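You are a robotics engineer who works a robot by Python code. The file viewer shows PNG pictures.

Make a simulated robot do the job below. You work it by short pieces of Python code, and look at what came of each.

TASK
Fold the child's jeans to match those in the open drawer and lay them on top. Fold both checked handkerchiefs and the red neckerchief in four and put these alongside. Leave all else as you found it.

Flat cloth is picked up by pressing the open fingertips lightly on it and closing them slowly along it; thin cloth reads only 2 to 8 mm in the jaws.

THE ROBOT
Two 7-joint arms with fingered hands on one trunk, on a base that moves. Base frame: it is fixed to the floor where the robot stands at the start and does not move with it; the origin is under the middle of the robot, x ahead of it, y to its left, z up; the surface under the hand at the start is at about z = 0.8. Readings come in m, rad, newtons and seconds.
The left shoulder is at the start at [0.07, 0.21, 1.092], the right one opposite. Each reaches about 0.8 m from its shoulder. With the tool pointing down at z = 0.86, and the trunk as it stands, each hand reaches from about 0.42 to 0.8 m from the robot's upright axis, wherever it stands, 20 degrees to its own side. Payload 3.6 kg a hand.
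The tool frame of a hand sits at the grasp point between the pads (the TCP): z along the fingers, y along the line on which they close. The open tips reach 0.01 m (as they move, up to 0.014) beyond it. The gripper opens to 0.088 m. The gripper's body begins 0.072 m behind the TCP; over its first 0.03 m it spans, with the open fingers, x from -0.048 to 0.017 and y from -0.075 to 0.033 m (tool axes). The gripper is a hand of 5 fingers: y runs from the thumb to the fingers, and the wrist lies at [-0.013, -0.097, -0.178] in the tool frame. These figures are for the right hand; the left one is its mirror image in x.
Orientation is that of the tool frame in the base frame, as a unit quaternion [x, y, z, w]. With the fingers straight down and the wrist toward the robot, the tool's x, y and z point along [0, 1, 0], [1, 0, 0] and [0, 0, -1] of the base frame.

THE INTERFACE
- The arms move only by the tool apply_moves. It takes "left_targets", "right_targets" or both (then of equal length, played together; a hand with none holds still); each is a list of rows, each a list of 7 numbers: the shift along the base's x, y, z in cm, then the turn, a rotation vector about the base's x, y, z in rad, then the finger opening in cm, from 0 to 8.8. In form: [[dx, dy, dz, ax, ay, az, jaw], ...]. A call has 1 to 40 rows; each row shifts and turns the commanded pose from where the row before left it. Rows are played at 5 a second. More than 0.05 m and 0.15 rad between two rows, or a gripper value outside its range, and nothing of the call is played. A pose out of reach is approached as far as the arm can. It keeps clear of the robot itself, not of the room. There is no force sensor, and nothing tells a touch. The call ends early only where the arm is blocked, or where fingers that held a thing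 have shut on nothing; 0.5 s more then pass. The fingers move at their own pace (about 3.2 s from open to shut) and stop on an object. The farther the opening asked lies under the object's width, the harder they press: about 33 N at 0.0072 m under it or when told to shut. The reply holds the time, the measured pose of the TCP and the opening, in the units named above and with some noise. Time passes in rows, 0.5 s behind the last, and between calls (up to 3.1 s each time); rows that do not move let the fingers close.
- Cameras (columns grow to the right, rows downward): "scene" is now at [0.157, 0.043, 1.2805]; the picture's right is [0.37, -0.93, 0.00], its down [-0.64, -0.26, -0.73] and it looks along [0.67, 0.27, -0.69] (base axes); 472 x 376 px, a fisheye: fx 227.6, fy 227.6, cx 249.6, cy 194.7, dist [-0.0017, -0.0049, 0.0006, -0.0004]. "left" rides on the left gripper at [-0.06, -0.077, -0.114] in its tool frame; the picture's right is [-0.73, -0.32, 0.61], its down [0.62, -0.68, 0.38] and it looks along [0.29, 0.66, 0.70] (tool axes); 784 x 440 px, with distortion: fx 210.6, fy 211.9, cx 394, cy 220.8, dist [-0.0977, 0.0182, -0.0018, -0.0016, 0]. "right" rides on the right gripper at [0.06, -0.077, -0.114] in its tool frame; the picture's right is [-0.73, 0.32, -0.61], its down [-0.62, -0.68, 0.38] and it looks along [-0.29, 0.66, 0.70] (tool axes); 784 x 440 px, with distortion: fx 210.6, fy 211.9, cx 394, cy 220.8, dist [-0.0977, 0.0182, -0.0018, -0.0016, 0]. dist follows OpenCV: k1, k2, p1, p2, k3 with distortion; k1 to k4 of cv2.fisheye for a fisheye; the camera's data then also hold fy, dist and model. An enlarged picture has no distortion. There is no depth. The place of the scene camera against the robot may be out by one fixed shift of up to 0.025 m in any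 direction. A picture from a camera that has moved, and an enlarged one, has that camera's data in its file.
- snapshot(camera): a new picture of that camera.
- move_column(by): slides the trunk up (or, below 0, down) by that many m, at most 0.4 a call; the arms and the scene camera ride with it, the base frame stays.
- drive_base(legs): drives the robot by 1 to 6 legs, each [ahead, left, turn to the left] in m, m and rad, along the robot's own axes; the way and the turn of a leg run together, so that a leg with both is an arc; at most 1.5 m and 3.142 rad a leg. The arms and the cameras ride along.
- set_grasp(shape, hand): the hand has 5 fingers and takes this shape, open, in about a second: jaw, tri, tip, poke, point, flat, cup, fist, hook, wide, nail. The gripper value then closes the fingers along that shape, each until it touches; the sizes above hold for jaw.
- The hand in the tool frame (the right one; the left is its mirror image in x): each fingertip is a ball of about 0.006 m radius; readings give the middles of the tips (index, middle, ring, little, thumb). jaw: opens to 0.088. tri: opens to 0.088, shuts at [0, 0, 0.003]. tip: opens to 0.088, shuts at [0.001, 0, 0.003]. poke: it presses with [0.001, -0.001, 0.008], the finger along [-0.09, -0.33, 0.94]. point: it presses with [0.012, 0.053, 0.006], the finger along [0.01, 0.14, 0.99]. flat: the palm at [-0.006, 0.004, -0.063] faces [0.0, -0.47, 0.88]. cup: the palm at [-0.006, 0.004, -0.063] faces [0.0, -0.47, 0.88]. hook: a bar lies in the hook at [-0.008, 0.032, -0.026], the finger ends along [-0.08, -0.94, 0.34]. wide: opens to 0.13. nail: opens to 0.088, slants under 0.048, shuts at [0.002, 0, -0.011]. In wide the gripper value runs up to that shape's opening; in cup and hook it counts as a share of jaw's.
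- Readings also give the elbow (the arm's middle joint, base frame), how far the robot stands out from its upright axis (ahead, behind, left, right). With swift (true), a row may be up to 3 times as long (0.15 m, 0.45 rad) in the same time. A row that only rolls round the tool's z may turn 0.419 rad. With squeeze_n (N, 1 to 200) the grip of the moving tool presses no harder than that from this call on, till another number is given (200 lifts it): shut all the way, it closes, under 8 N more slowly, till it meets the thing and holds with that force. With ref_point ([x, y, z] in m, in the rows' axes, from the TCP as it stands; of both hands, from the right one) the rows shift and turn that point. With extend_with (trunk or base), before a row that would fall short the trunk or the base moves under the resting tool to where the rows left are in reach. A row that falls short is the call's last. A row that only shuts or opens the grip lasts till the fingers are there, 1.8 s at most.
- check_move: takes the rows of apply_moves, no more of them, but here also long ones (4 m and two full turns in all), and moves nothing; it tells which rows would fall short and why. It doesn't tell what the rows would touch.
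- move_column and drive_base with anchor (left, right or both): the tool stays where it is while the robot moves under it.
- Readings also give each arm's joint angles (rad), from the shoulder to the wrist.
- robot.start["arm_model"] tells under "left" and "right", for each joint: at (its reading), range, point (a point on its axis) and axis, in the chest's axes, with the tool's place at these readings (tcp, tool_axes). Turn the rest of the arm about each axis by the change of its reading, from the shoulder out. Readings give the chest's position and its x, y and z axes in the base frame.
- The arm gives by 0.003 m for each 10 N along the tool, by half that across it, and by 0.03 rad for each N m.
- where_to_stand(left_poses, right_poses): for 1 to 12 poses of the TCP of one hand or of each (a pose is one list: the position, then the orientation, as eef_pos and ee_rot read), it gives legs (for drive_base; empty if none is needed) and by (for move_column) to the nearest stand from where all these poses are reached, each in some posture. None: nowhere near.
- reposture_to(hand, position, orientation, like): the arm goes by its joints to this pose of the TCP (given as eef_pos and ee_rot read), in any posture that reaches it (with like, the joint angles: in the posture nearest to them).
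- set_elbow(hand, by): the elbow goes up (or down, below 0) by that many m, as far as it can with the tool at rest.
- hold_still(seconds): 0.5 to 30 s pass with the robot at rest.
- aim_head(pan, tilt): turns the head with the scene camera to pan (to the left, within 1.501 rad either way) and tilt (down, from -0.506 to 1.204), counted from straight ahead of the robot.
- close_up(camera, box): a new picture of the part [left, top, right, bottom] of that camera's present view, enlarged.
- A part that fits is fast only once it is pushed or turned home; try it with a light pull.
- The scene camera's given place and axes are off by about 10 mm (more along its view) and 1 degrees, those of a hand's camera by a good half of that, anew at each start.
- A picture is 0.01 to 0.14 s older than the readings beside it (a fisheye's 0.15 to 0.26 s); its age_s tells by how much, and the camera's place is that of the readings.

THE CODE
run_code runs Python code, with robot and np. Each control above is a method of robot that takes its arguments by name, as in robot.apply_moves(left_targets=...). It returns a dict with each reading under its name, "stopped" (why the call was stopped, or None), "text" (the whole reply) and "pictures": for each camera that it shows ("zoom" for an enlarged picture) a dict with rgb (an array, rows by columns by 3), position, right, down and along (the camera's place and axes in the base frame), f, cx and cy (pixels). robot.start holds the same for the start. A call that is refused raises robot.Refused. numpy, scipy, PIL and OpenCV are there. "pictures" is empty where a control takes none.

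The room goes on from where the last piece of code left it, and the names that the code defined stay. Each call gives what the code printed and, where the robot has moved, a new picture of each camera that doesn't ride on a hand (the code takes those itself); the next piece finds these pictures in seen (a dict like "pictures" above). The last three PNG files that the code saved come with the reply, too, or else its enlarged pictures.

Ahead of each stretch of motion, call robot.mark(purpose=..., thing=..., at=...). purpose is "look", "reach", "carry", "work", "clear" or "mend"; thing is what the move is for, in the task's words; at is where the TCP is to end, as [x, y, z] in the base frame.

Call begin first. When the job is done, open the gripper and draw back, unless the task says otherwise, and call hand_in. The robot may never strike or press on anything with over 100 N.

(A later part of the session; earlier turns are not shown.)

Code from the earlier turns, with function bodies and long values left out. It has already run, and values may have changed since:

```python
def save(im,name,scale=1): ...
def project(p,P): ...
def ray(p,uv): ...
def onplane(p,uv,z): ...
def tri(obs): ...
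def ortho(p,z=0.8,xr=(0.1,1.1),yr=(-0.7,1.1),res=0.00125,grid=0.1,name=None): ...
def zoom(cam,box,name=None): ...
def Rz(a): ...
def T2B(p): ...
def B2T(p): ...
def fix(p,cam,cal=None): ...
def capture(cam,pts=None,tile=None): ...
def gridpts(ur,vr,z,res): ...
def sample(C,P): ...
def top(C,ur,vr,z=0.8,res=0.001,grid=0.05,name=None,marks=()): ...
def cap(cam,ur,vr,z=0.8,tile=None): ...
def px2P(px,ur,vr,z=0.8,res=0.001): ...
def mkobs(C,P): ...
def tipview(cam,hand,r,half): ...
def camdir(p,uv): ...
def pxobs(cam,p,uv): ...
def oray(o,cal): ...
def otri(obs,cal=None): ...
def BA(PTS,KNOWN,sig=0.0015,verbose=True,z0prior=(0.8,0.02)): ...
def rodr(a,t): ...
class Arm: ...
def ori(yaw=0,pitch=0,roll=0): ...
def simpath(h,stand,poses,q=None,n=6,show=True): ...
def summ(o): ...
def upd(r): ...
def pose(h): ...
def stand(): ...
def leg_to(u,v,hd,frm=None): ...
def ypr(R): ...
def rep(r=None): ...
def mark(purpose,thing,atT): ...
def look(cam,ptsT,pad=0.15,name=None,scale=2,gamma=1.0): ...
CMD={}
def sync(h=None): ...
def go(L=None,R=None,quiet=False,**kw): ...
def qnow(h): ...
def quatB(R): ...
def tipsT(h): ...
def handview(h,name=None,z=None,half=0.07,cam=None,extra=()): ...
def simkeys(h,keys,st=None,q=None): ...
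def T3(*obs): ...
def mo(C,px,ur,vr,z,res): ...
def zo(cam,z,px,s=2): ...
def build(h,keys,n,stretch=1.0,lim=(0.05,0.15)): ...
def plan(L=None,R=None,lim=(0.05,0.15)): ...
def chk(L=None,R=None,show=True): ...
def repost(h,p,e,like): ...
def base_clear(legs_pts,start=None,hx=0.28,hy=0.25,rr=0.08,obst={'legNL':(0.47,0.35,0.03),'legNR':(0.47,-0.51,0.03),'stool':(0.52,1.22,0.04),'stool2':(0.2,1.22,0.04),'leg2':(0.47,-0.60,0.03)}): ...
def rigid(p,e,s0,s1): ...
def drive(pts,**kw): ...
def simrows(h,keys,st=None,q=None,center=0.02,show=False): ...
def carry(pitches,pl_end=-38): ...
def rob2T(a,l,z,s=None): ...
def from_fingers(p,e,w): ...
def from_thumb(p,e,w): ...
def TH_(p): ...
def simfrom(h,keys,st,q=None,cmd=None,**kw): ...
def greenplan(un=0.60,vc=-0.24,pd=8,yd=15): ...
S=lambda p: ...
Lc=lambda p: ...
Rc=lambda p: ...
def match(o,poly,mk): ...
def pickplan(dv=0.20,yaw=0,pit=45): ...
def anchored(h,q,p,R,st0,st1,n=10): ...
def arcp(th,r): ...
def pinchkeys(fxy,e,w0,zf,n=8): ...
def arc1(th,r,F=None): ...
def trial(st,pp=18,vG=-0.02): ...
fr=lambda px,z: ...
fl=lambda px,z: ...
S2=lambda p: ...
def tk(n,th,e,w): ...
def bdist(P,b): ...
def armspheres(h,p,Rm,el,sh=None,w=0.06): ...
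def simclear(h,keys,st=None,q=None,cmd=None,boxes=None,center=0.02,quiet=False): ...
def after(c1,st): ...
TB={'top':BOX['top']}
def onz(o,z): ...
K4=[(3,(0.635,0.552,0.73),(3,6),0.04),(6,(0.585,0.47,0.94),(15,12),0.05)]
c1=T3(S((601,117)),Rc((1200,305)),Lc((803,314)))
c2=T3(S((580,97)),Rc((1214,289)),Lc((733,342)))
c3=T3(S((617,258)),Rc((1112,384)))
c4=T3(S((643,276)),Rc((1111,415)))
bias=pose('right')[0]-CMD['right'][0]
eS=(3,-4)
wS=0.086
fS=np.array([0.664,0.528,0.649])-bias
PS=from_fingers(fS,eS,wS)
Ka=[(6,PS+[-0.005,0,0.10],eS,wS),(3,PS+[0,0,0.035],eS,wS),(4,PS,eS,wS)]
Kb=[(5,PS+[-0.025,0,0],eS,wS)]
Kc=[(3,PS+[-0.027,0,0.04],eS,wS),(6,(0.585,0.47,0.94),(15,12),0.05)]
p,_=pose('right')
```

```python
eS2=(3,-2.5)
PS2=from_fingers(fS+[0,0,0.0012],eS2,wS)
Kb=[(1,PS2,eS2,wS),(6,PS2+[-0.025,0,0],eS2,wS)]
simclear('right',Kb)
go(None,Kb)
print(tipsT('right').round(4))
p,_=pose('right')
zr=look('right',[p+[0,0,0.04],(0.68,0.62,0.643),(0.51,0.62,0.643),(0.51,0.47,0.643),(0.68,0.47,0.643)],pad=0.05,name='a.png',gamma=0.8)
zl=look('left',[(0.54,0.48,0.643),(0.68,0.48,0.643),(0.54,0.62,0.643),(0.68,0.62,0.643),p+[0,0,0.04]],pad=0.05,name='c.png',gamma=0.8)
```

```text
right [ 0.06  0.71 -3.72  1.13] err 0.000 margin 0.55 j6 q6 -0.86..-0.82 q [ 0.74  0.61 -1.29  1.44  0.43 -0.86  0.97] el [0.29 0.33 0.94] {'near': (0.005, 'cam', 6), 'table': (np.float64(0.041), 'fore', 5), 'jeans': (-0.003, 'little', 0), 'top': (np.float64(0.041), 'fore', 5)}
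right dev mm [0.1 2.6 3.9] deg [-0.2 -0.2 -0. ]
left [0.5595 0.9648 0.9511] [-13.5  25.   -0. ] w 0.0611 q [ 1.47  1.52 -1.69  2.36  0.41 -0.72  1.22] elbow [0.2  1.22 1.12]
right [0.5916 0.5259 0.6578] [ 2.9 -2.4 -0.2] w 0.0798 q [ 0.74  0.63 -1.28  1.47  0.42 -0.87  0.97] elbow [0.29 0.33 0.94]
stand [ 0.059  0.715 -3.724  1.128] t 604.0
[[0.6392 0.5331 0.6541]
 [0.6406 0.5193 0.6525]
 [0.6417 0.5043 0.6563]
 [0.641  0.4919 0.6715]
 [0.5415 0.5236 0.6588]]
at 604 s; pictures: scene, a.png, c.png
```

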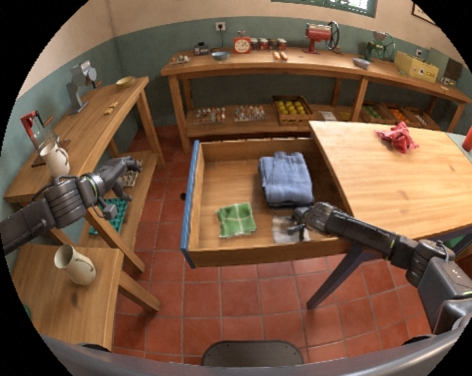

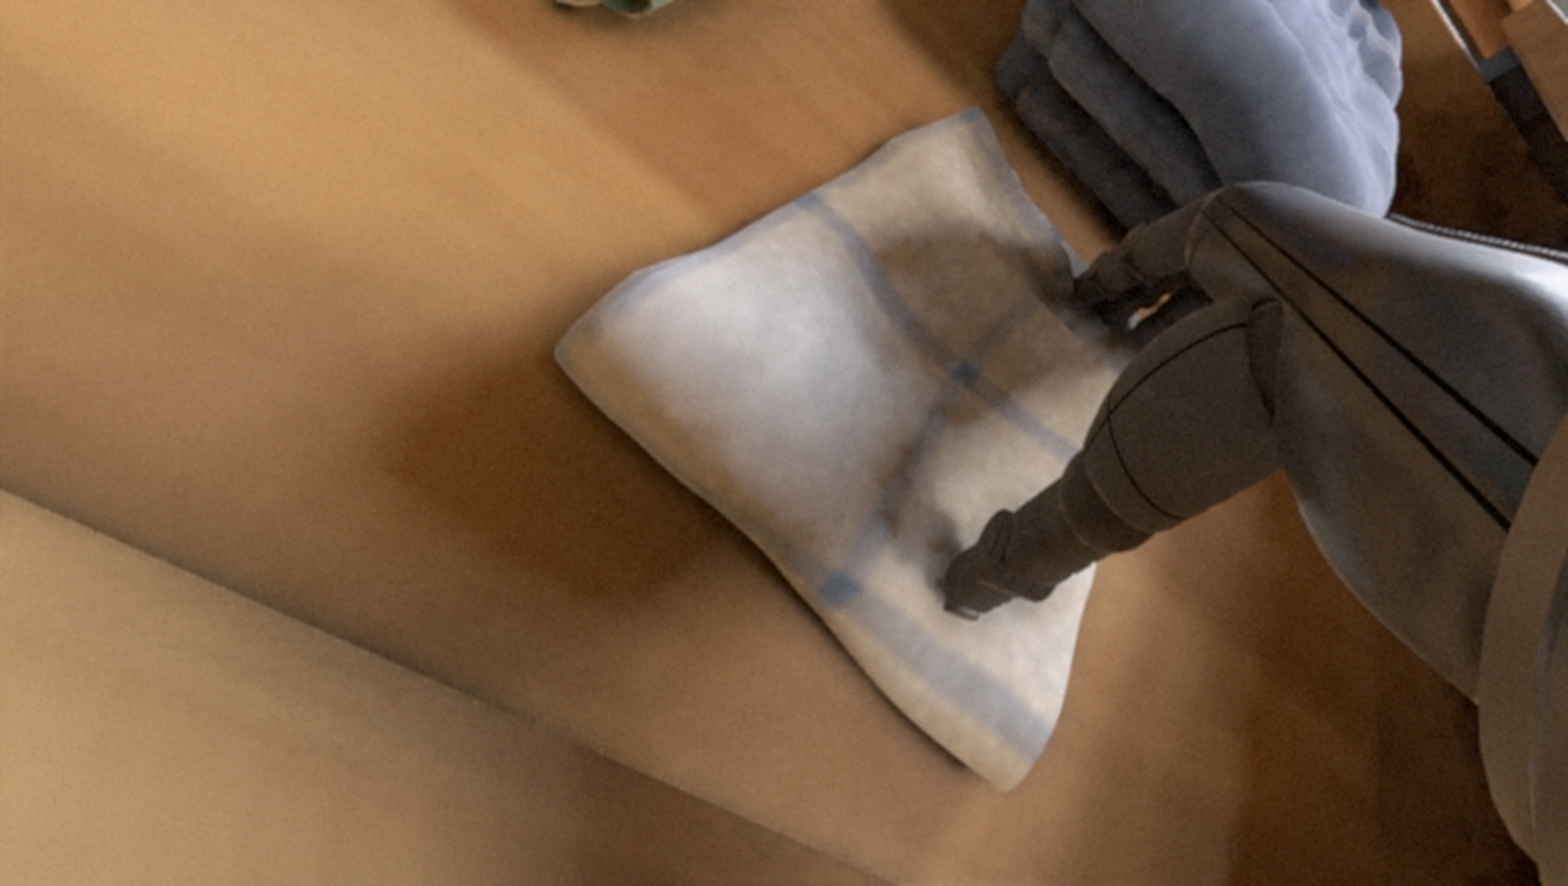

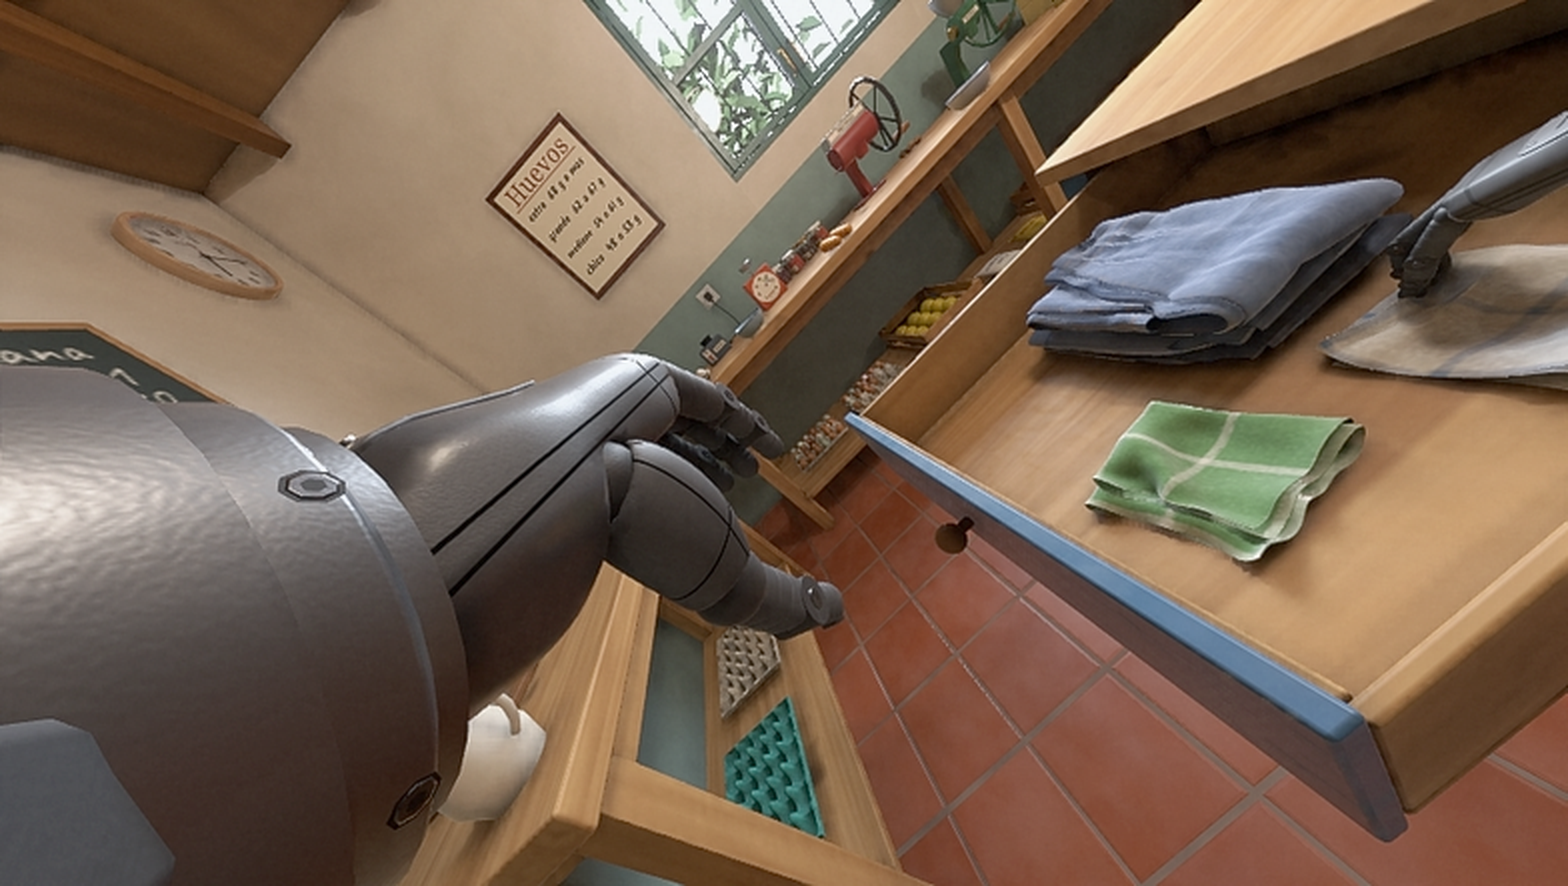

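```python
Kc=[(3,PS2+[-0.024,0,0.04],eS2,wS),(6,(0.60,0.47,0.94),(15,12),0.06)]
simclear('right',Kc)
assert chk(None,Kc)
mark('clear','white checked handkerchief',Kc[-1][1])
go(None,Kc)
zs=look('scene',[(0.5,0.46,0.643),(0.68,0.46,0.643),(0.5,0.64,0.643),(0.68,0.64,0.643)],pad=0.05,name='b.png',gamma=0.8)
zr=look('right',[(0.68,0.63,0.643),(0.51,0.63,0.643),(0.51,0.46,0.643),(0.68,0.46,0.643)],pad=0.05,name='a.png',gamma=0.8)
zl=look('left',[(0.57,0.48,0.643),(0.68,0.48,0.643),(0.57,0.62,0.643),(0.68,0.62,0.643)],pad=0.05,name='c.png',gamma=0.8)
```

```text
right [ 0.06  0.71 -3.72  1.13] err 0.000 margin 0.39 j6 q6 -1.03..-0.88 q [ 1.09  1.06 -1.11  2.    0.89 -0.98  0.66] el [0.25 0.23 1.06] {'near': (0.013, 'cam', 0), 'table': (np.float64(0.045), 'fore', 0), 'jeans': (0.021, 'little', 2), 'top': (np.float64(0.045), 'fore', 0)}
check (10 rows): every row is in reach
right dev mm [-1.2  2.7  2.1] deg [-0.  0. -0.]
left [0.5598 0.9641 0.9511] [-13.5  25.   -0. ] w 0.0611 q [ 1.47  1.52 -1.69  2.36  0.42 -0.72  1.22] elbow [0.2  1.22 1.12]
right [0.5988 0.4727 0.9421] [15. 12.  0.] w 0.0603 q [ 1.08  1.07 -1.08  2.02  0.9  -1.    0.66] elbow [0.25 0.24 1.06]
stand [ 0.059  0.715 -3.724  1.128] t 606.7
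at 607 s; pictures: scene, b.png, a.png, c.png
```

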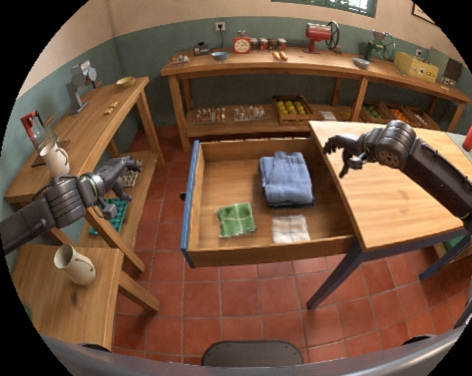

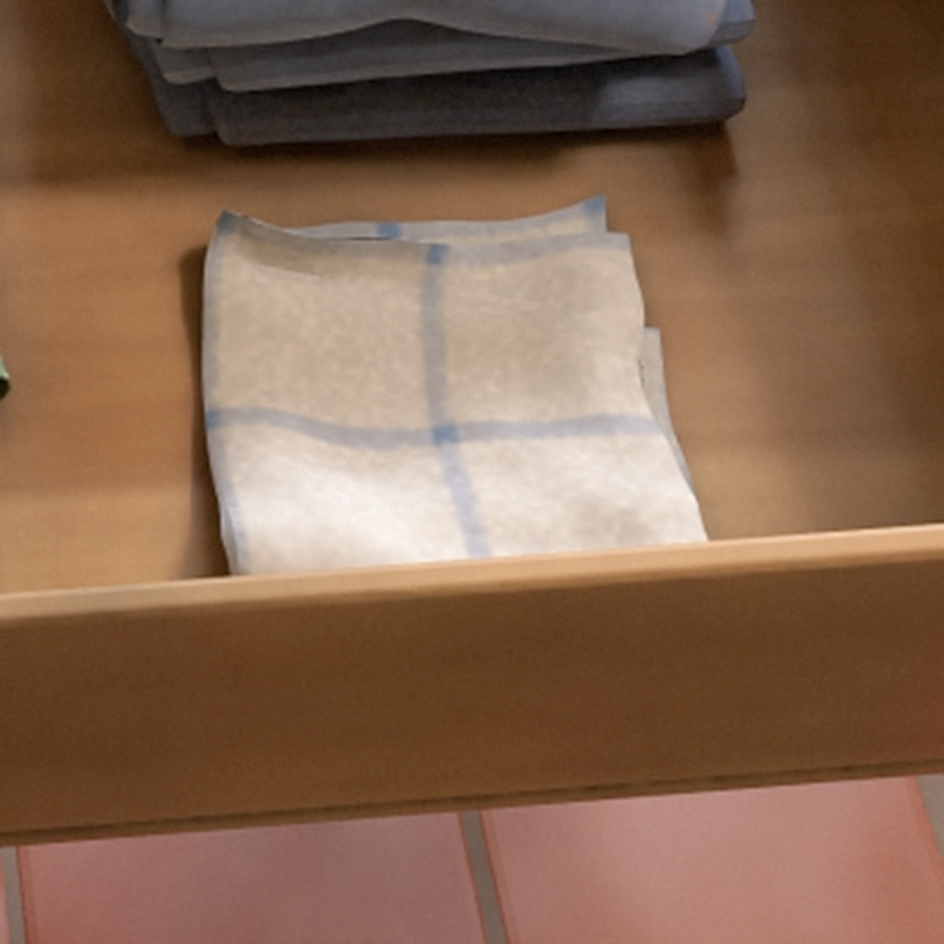

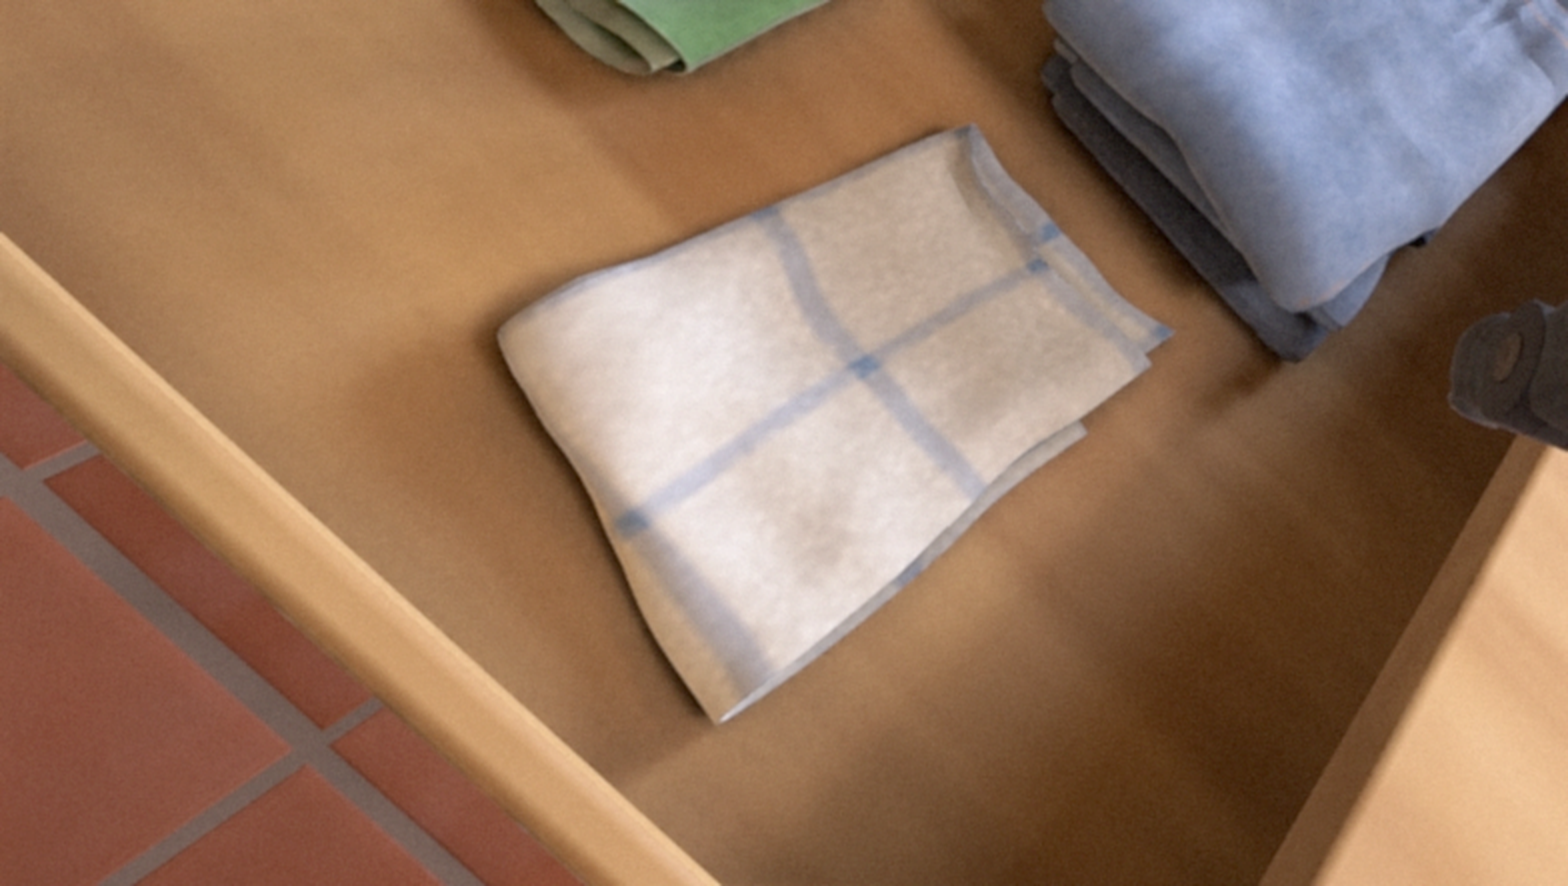

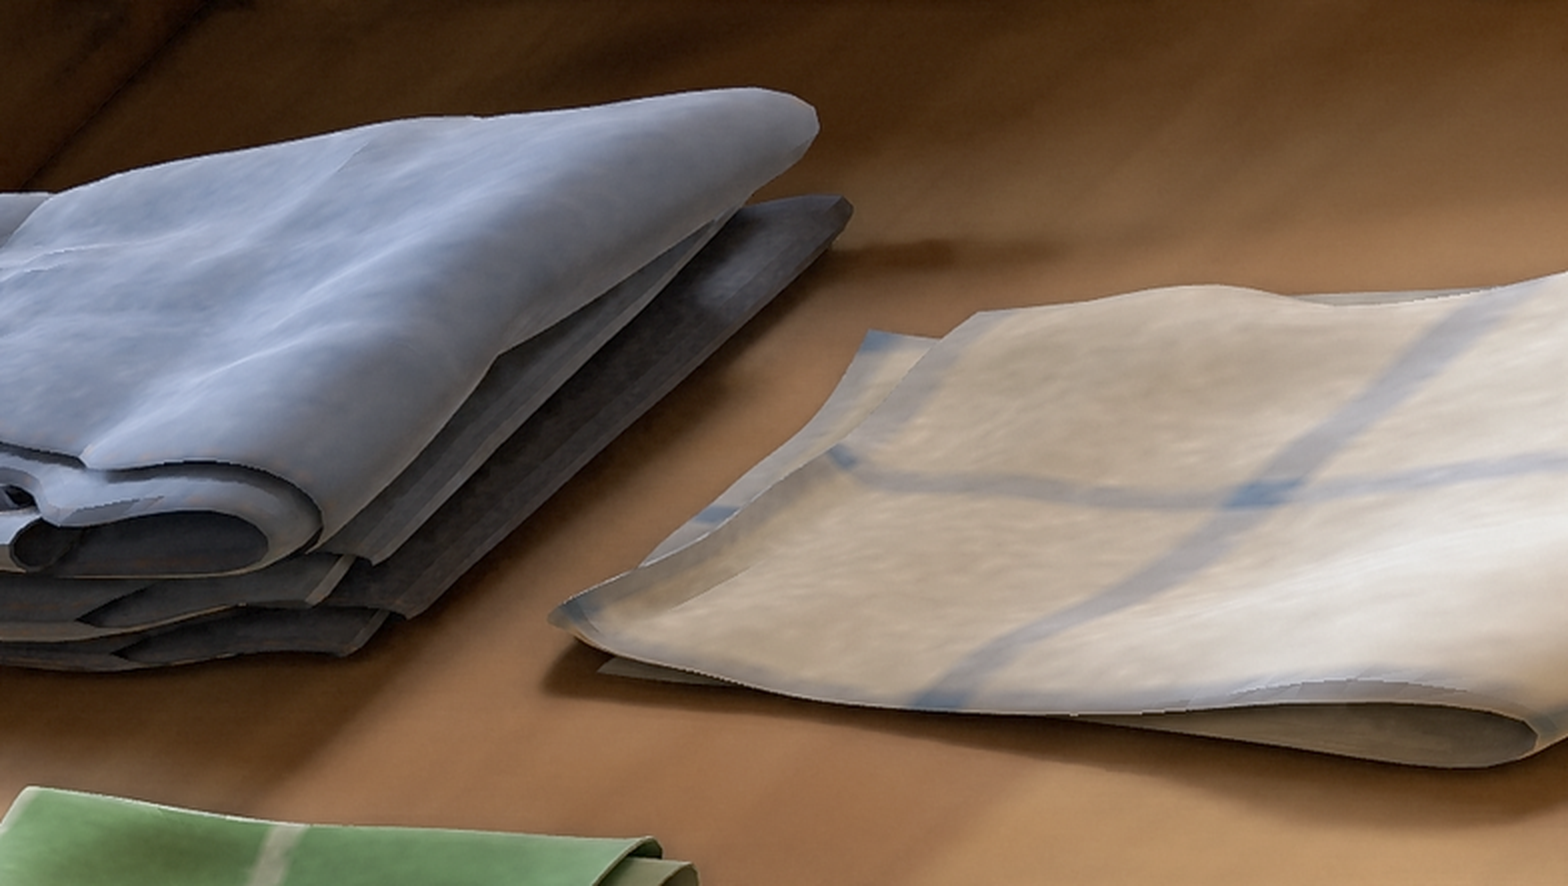

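```python
c1=T3(S((628,235)),Rc((1151,364)),Lc((977,313))); c2=T3(S((604,196)),Rc((1174,334)),Lc((869,330)))
c4=T3(S((659,328)),Rc((1086,433)))
for c in (c1,c2,c4): print(c)
print('top spine end',T3(S((222,211)),Rc((973,123)),Lc((549,616))), 'bottom spine end',onz(Lc((598,672)),0.648))
print('fold spine',onz(Rc((498,333)),0.653),'fold open',onz(Rc((720,723)),0.652))
print('cross',T3(S((444,435)),Rc((863,366)),Lc((1263,495))), 'mid',onz(Rc((633,522)),0.66))
```

```text
(array([0.643, 0.488, 0.652]), array([0.1, 0.2, 0.1]))
(array([0.657, 0.491, 0.652]), array([0.4, 0.6, 0.4]))
(array([0.614, 0.485, 0.649]), array([0.2, 0.2]))
top spine end (array([0.652, 0.601, 0.663]), array([0.5, 0.3, 0.3])) bottom spine end [0.644 0.605 0.648]
fold spine [0.535 0.614 0.653] fold open [0.514 0.495 0.652]
cross (array([0.584, 0.551, 0.652]), array([0.3, 0.3, 0.1])) mid [0.527 0.55  0.66 ]
at 607 s; pictures: none, as the robot has not moved
```

```python
zs=look('scene',[(0.78,-0.15,0.8),(1.04,-0.15,0.8),(0.78,0.12,0.8),(1.04,0.12,0.86)],pad=0.05,name='a.png',gamma=0.8)
zs_side=zs
print(base_clear([(0.06,0.05,0),(0.22,-0.06,0)]), base_clear([(0.10,0.10,-5),(0.25,-0.06,0)]))
```

```text
([[0.022677452729866373, -0.6646081526790439, 0.065], [0.16, -0.11, 0.0]], {'legNL': 0.101, 'legNR': 0.174, 'stool': 0.32, 'stool2': 0.236, 'leg2': 0.263}) ([[0.08771953545994816, -0.6099847589532226, -0.02226646259971647], [0.1568861119798408, -0.15335346327500893, 0.08726646259971647]], {'legNL': 0.052, 'legNR': 0.171, 'stool': 0.319, 'stool2': 0.235, 'leg2': 0.261})
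at 607 s; pictures: a.png
```

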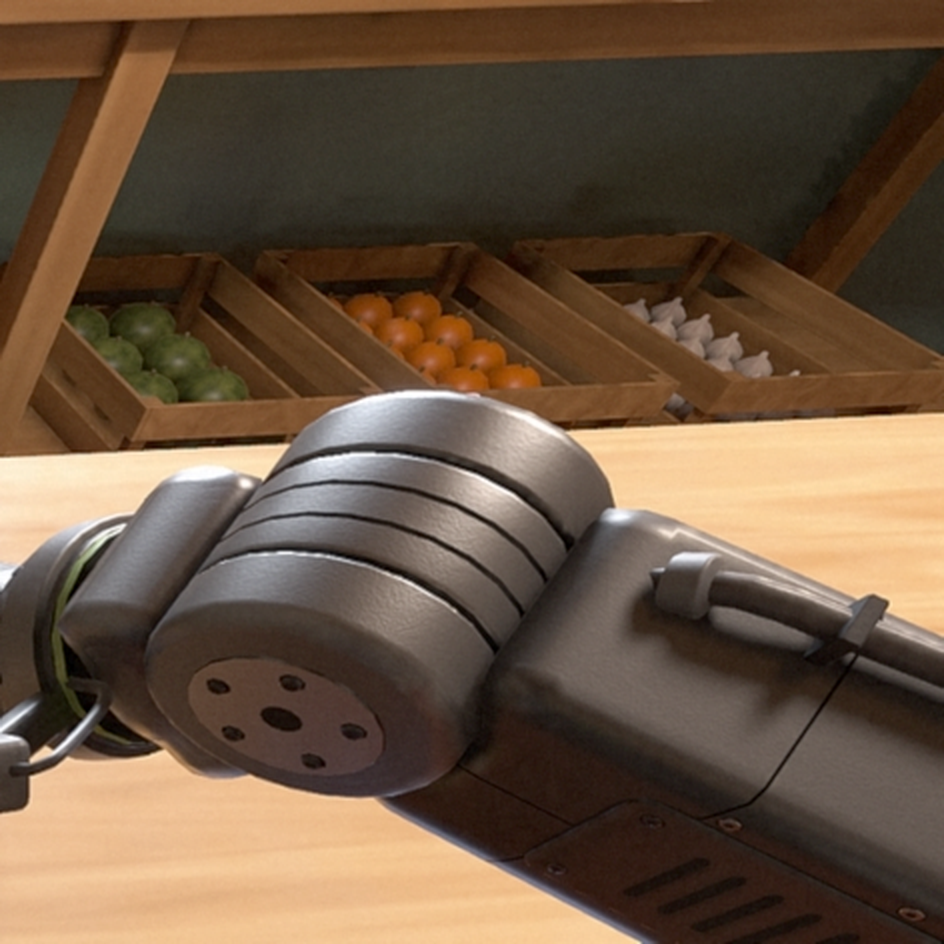

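```python
mark('reach','red neckerchief',(0.78,-0.27,0.99))
drive([(0.085,0.06,0),(0.22,-0.05,0)])
r=upd(robot.move_column(by=0.05)); wl,wr=CMD['left'][2],CMD['right'][2]; sync(); CMD['left'][2]=wl; CMD['right'][2]=wr
RP=[(0.79,-0.15,0.8),(1.03,-0.15,0.8),(0.79,0.12,0.8),(1.03,0.12,0.85)]
zs=look('scene',RP,pad=0.02,name='a.png',gamma=0.8)
zr=look('right',RP,pad=0.02,name='b.png',gamma=0.8)
zl=look('left',RP,pad=0.02,name='c.png',gamma=0.8)
```

```text
{'legNL': 0.081, 'legNR': 0.184, 'stool': 0.32, 'stool2': 0.236, 'leg2': 0.273}
left [0.706  0.2324 0.9514] [-9.6 25.   0. ] w 0.0611 q [ 1.47  1.52 -1.69  2.36  0.42 -0.72  1.22] elbow [0.33 0.47 1.12]
right [ 0.7786 -0.2559  0.9421] [18.8 12.   0. ] w 0.0606 q [ 1.08  1.07 -1.08  2.02  0.9  -1.    0.66] elbow [ 0.45 -0.51  1.06]
stand [ 0.223 -0.049 -0.115  1.128] t 612.1
at 613 s; pictures: scene, a.png, b.png, c.png
```

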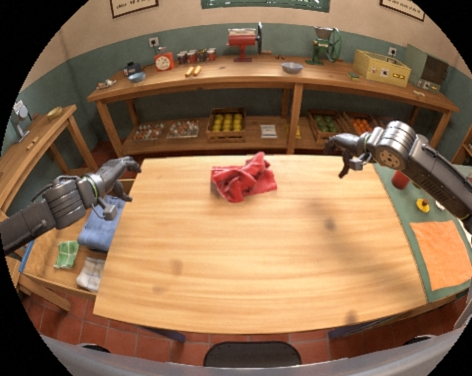

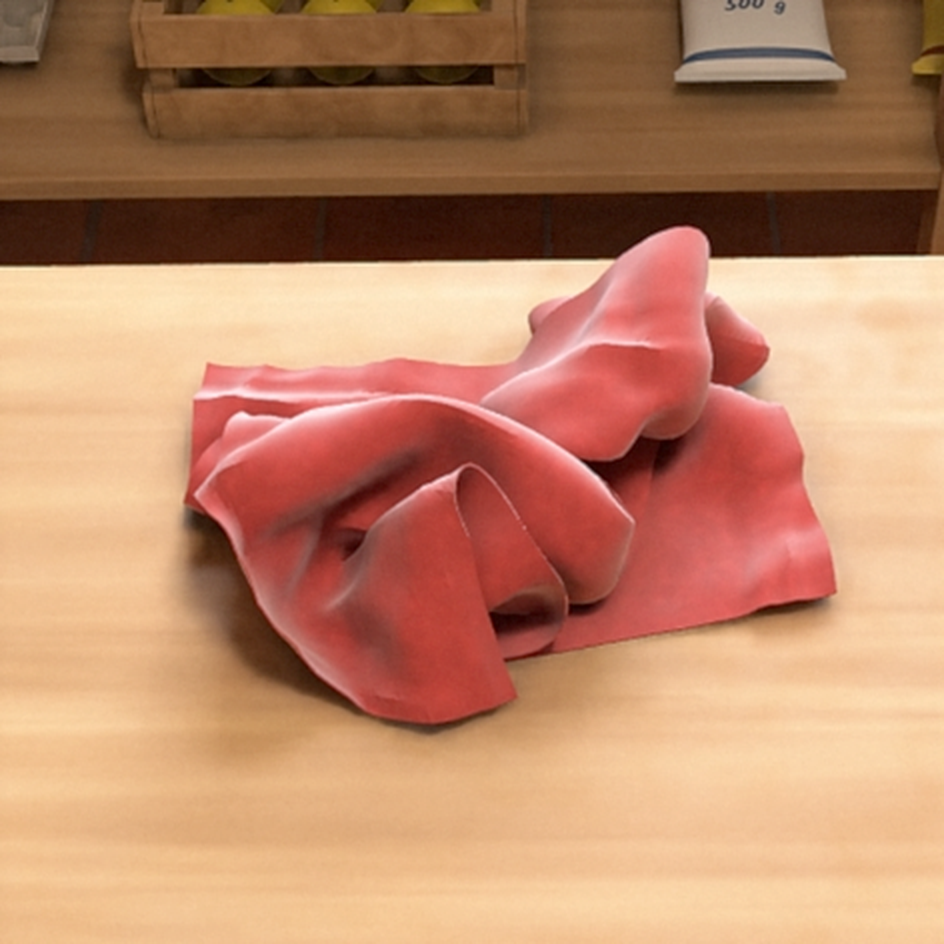

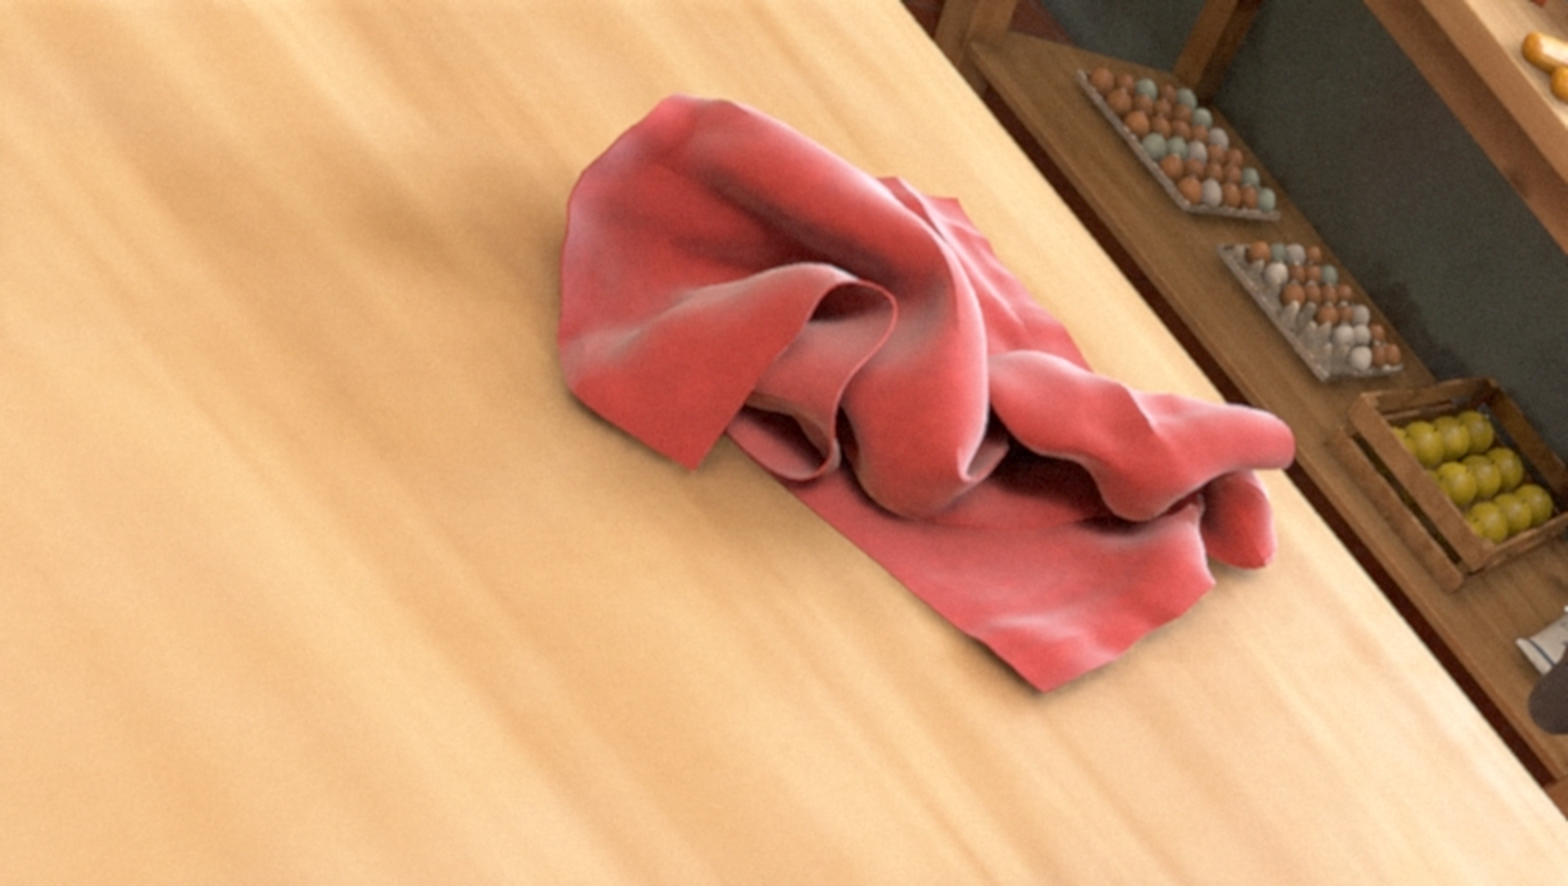

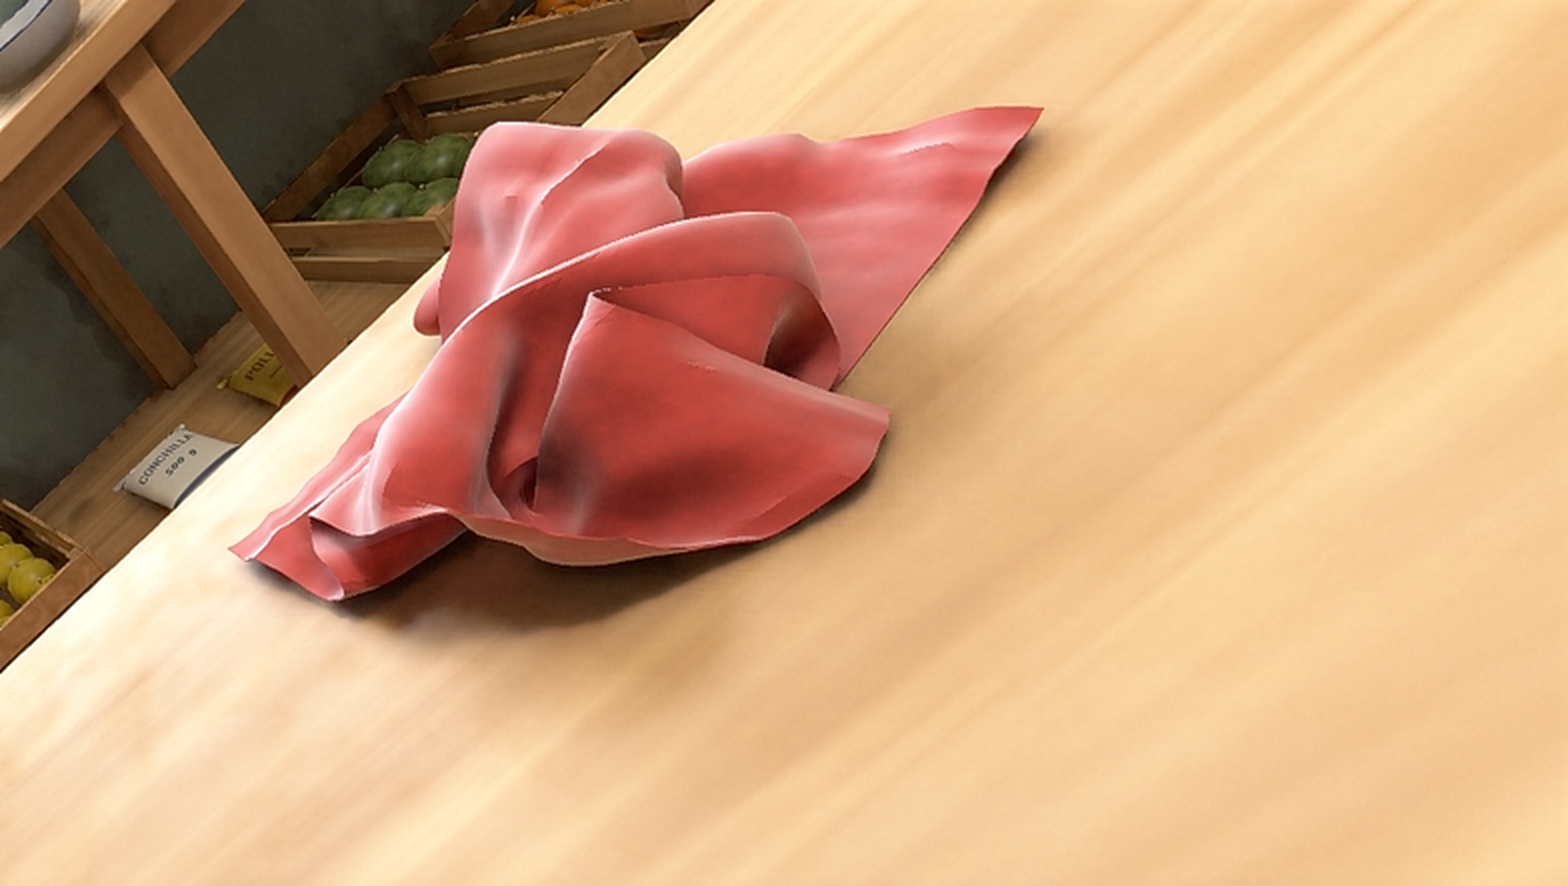

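```python
print('A',T3(S((836,594)),Rc((1043,692)),Lc((1043,108))))
print('C',T3(S((516,696)),Rc((694,470)),Lc((890,408))))
print('B',T3(S((208,362)),Rc((960,199)),Lc((229,549))))
polyS=[(516,696),(470,715),(430,725),(390,721),(360,708),(310,668),(270,622),(235,555),(197,492),(215,465)]
prev=None; Ltot=0
for px in [(890,408),(880,445),(860,478),(770,538),(690,550),(600,565),(540,556),(480,535),(445,510),(370,537)]:
    X,e=match(Lc(px),polyS,S); print(px,X,e)
polyR=[(694,470),(740,410),(790,335),(825,292),(860,282),(893,297),(892,325),(850,375),(835,420),(835,462),(815,480),(780,468),(730,432)]
for px in [(505,660),(490,600),(465,520),(457,480),(467,465),(490,480),(525,530),(560,580),(568,612),(555,642),(510,659)]:
    X,e=match(S(px),polyR,Rc); print(px,X,e)
print('near edge',onz(Rc((800,497)),0.802),onz(Rc((975,637)),0.802),'right edge',T3(S((783,405)),Rc((1214,582))),T3(S((800,480)),Rc((1150,628))))
C=cap('scene',(0.76,1.06),(-0.2,0.16),z=0.81)
top(C,(0.76,1.06),(-0.2,0.16),z=0.805,res=0.0004,name='a.png')
```

```text
A (array([ 0.859, -0.133,  0.807]), array([0.6, 0.2, 0.6]))
C (array([ 0.82 , -0.026,  0.801]), array([0.2, 0.3, 0.3]))
B (array([0.978, 0.089, 0.806]), array([0.1, 0.3, 0.2]))
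(890, 408) [ 0.82  -0.026  0.802] [0.1 0.1]
(880, 445) [ 0.813 -0.014  0.802] [0.1 0.1]
(860, 478) [ 0.81  -0.003  0.801] [0. 0.]
(770, 538) [0.814 0.021 0.801] [0. 0.]
(690, 550) [0.822 0.035 0.808] [0.3 0.3]
(600, 565) [0.836 0.048 0.811] [0.1 0.1]
(540, 556) [0.844 0.057 0.821] [0.2 0.2]
(480, 535) [0.852 0.064 0.834] [0.4 0.4]
(445, 510) [0.851 0.068 0.85 ] [0. 0.]
(370, 537) [0.881 0.078 0.838] [0.1 0.1]
(505, 660) [ 0.827 -0.023  0.81 ] [0.4 0.4]
(490, 600) [ 0.866 -0.017  0.797] [0.1 0.1]
(465, 520) [ 0.875 -0.009  0.828] [0. 0.]
(457, 480) [ 0.865 -0.008  0.856] [0. 0.]
(467, 465) [ 0.874 -0.011  0.854] [0.1 0.1]
(490, 480) [ 0.854 -0.019  0.867] [0.1 0.1]
(525, 530) [ 0.835 -0.03   0.864] [0.2 0.2]
(560, 580) [ 0.845 -0.041  0.83 ] [0. 0.]
(568, 612) [ 0.844 -0.043  0.816] [0.1 0.1]
(555, 642) [ 0.816 -0.039  0.833] [0.2 0.2]
(510, 659) [ 0.826 -0.024  0.812] [0.3 0.3]
near edge [ 0.84  -0.042  0.802] [ 0.856 -0.104  0.802] right edge (array([ 0.94 , -0.12 ,  0.818]), array([0.4, 0.4])) (array([ 0.91 , -0.125,  0.809]), array([0.8, 0.8]))
at 613 s; pictures: a.png
```

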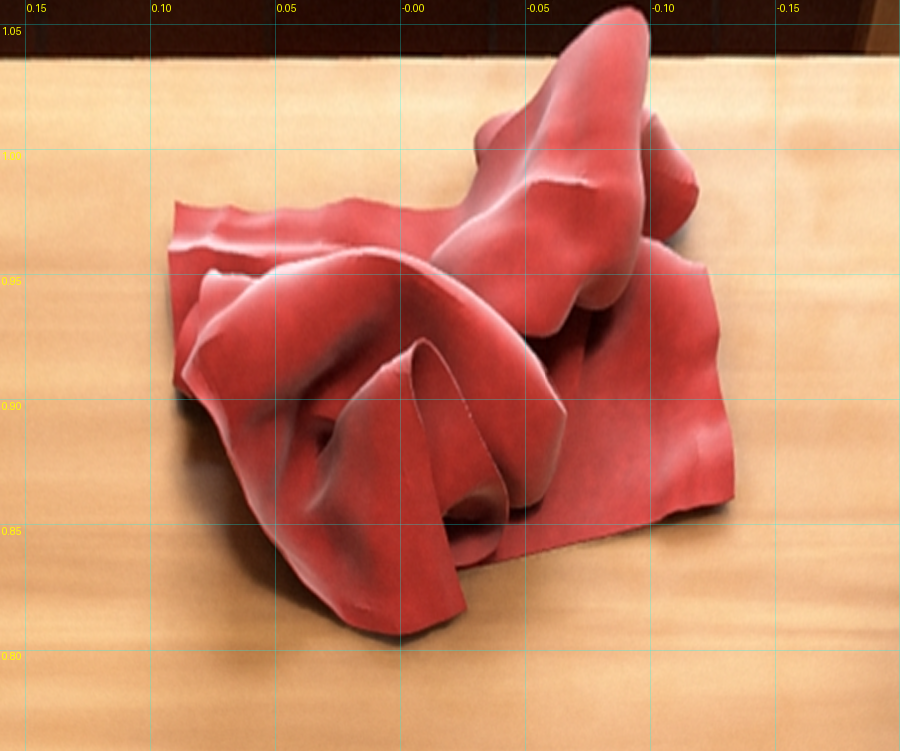

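```python
zc=stand()[3]; print(stand())
# right: corner A
A=np.array([0.859,-0.133]); eA=(38,0); dA=np.array([np.cos(np.radians(38)),np.sin(np.radians(38))])
nE=np.array([np.cos(np.radians(14)),np.sin(np.radians(14))]); tE=np.array([-nE[1],nE[0]])
fA=A+0.035*nE+0.032*tE; wA=0.042
PA0=from_fingers((*fA,0),eA,wA); PA0[2]=0.8075; PA1=from_fingers((*fA,0),eA,0); PA1[2]=0.8072
print('fA',fA,'thumb',fA-dA*(wA+0.012))
eC=(10,0); fC=np.array([0.846,0.004]); wC=0.044
PC0=from_fingers((*fC,0),eC,wC); PC0[2]=0.8078; PC1=from_fingers((*fC,0),eC,0); PC1[2]=0.8075
Ra=[(8,PA0+[-0.005,0,0.07],eA,wA),(5,PA0,eA,wA)]; La=[(8,PC0+[-0.01,0,0.08],eC,wC),(5,PC0,eC,wC)]
Rb=[(9,PA1,eA,0.0),(2,None,None,None)]; Lb=[(9,PC1,eC,0.0),(2,None,None,None)]
Rl=[(4,PA1+[-0.01,-0.01,0.07],eA,None),(10,(0.76,-0.185,1.16),(40,5),None)]; Ll=[(4,PC1+[-0.005,0.015,0.07],(0,0),None),(10,(0.76,0.075,1.16),(-60,5),None)]
qR,cR=simclear('right',Ra+Rb+Rl,boxes=TB); qL,cL=simclear('left',La+Lb+Ll,boxes=TB)
simclear('left',La+Lb,boxes=TB)
print(chk(La+Lb+Ll,Ra+Rb+Rl))
```

```text
(np.float64(0.223330926210911), np.float64(-0.04943629635982687), np.float64(-0.11459155902616475), 1.1785)
fA [ 0.88521885 -0.09348327] thumb [ 0.84266627 -0.12672899]
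right [ 0.22 -0.05 -0.11  1.18] err 0.000 margin 0.13 j6 q6 -1.28..-0.75 q [ 1.65  0.84 -1.19  1.79  1.53 -1.28  0.28] el [ 0.51 -0.47  1.21] {'top': (0.025, 'little', 12)}
left [ 0.22 -0.05 -0.11  1.18] err 0.000 margin 0.09 j6 q6 -1.33..-0.84 q [ 1.86  0.84 -1.5   1.64  1.94 -1.12 -0.22] el [0.51 0.37 1.25] {'top': (0.025, 'little', 21)}
left [ 0.22 -0.05 -0.11  1.18] err 0.000 margin 0.09 j6 q6 -1.33..-0.84 q [ 1.32  0.28 -1.83  1.26  0.73 -1.06  1.54] el [0.58 0.22 1.1 ] {'top': (0.025, 'little', 21)}
check (38 rows): every row is in reach
True
at 613 s; pictures: scene
```

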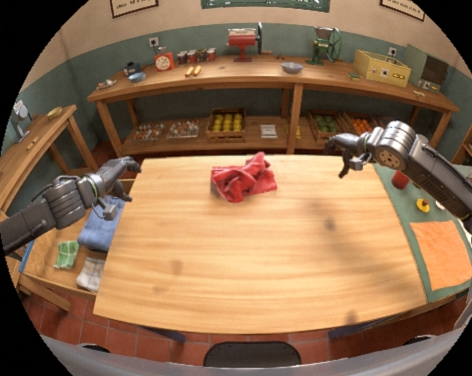

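```python
eC=(10,4)
PC0=from_fingers((*fC,0.0),eC,wC); PC0[2]=0.810
La=[(9,PC0+[-0.008,0,0.075],eC,wC),(6,PC0,eC,wC)]
Ra=[(9,PA0+[-0.005,0,0.06],eA,wA),(6,PA0,eA,wA)]
assert chk(La,Ra)
mark('reach','red neckerchief',PA0)
go(La,Ra)
print(tipsT('left').round(4)); print(tipsT('right').round(4))
_=handview('left','a.png',z=0.8,half=0.05); _=handview('right','b.png',z=0.8,half=0.05)
zs=look('scene',RP,pad=0.1,name='c.png',gamma=0.8)
```

```text
check (15 rows): every row is in reach
left dev mm [-0.6 -0.7  1.8] deg [ 0.  -0.3 -0.1]
right dev mm [-0.2 -0.5  2.5] deg [ 0.1 -0.2 -0. ]
left [ 0.8177 -0.0016  0.8118] [ 9.9  4.3 -0. ] w 0.0439 q [ 1.39  0.29 -1.95  1.44  0.63 -1.12  1.75] elbow [0.59 0.23 1.11]
right [ 0.8638 -0.1106  0.81  ] [38.   0.3 -0. ] w 0.0421 q [ 1.05  0.38 -1.26  1.11  1.07 -0.79  0.04] elbow [ 0.55 -0.34  1.04]
stand [ 0.223 -0.049  0.     1.179] t 617.0
[[ 0.8467 -0.0023  0.8095]
 [ 0.8438  0.0118  0.8112]
 [ 0.8412  0.026   0.8138]
 [ 0.8401  0.0382  0.8238]
 [ 0.7903 -0.0062  0.8063]]
[[ 0.8822 -0.0901  0.8067]
 [ 0.89   -0.1015  0.8071]
 [ 0.8983 -0.1113  0.8101]
 [ 0.9078 -0.1198  0.8222]
 [ 0.8414 -0.1275  0.8082]]
at 617 s; pictures: scene, a.png, b.png, c.png
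```

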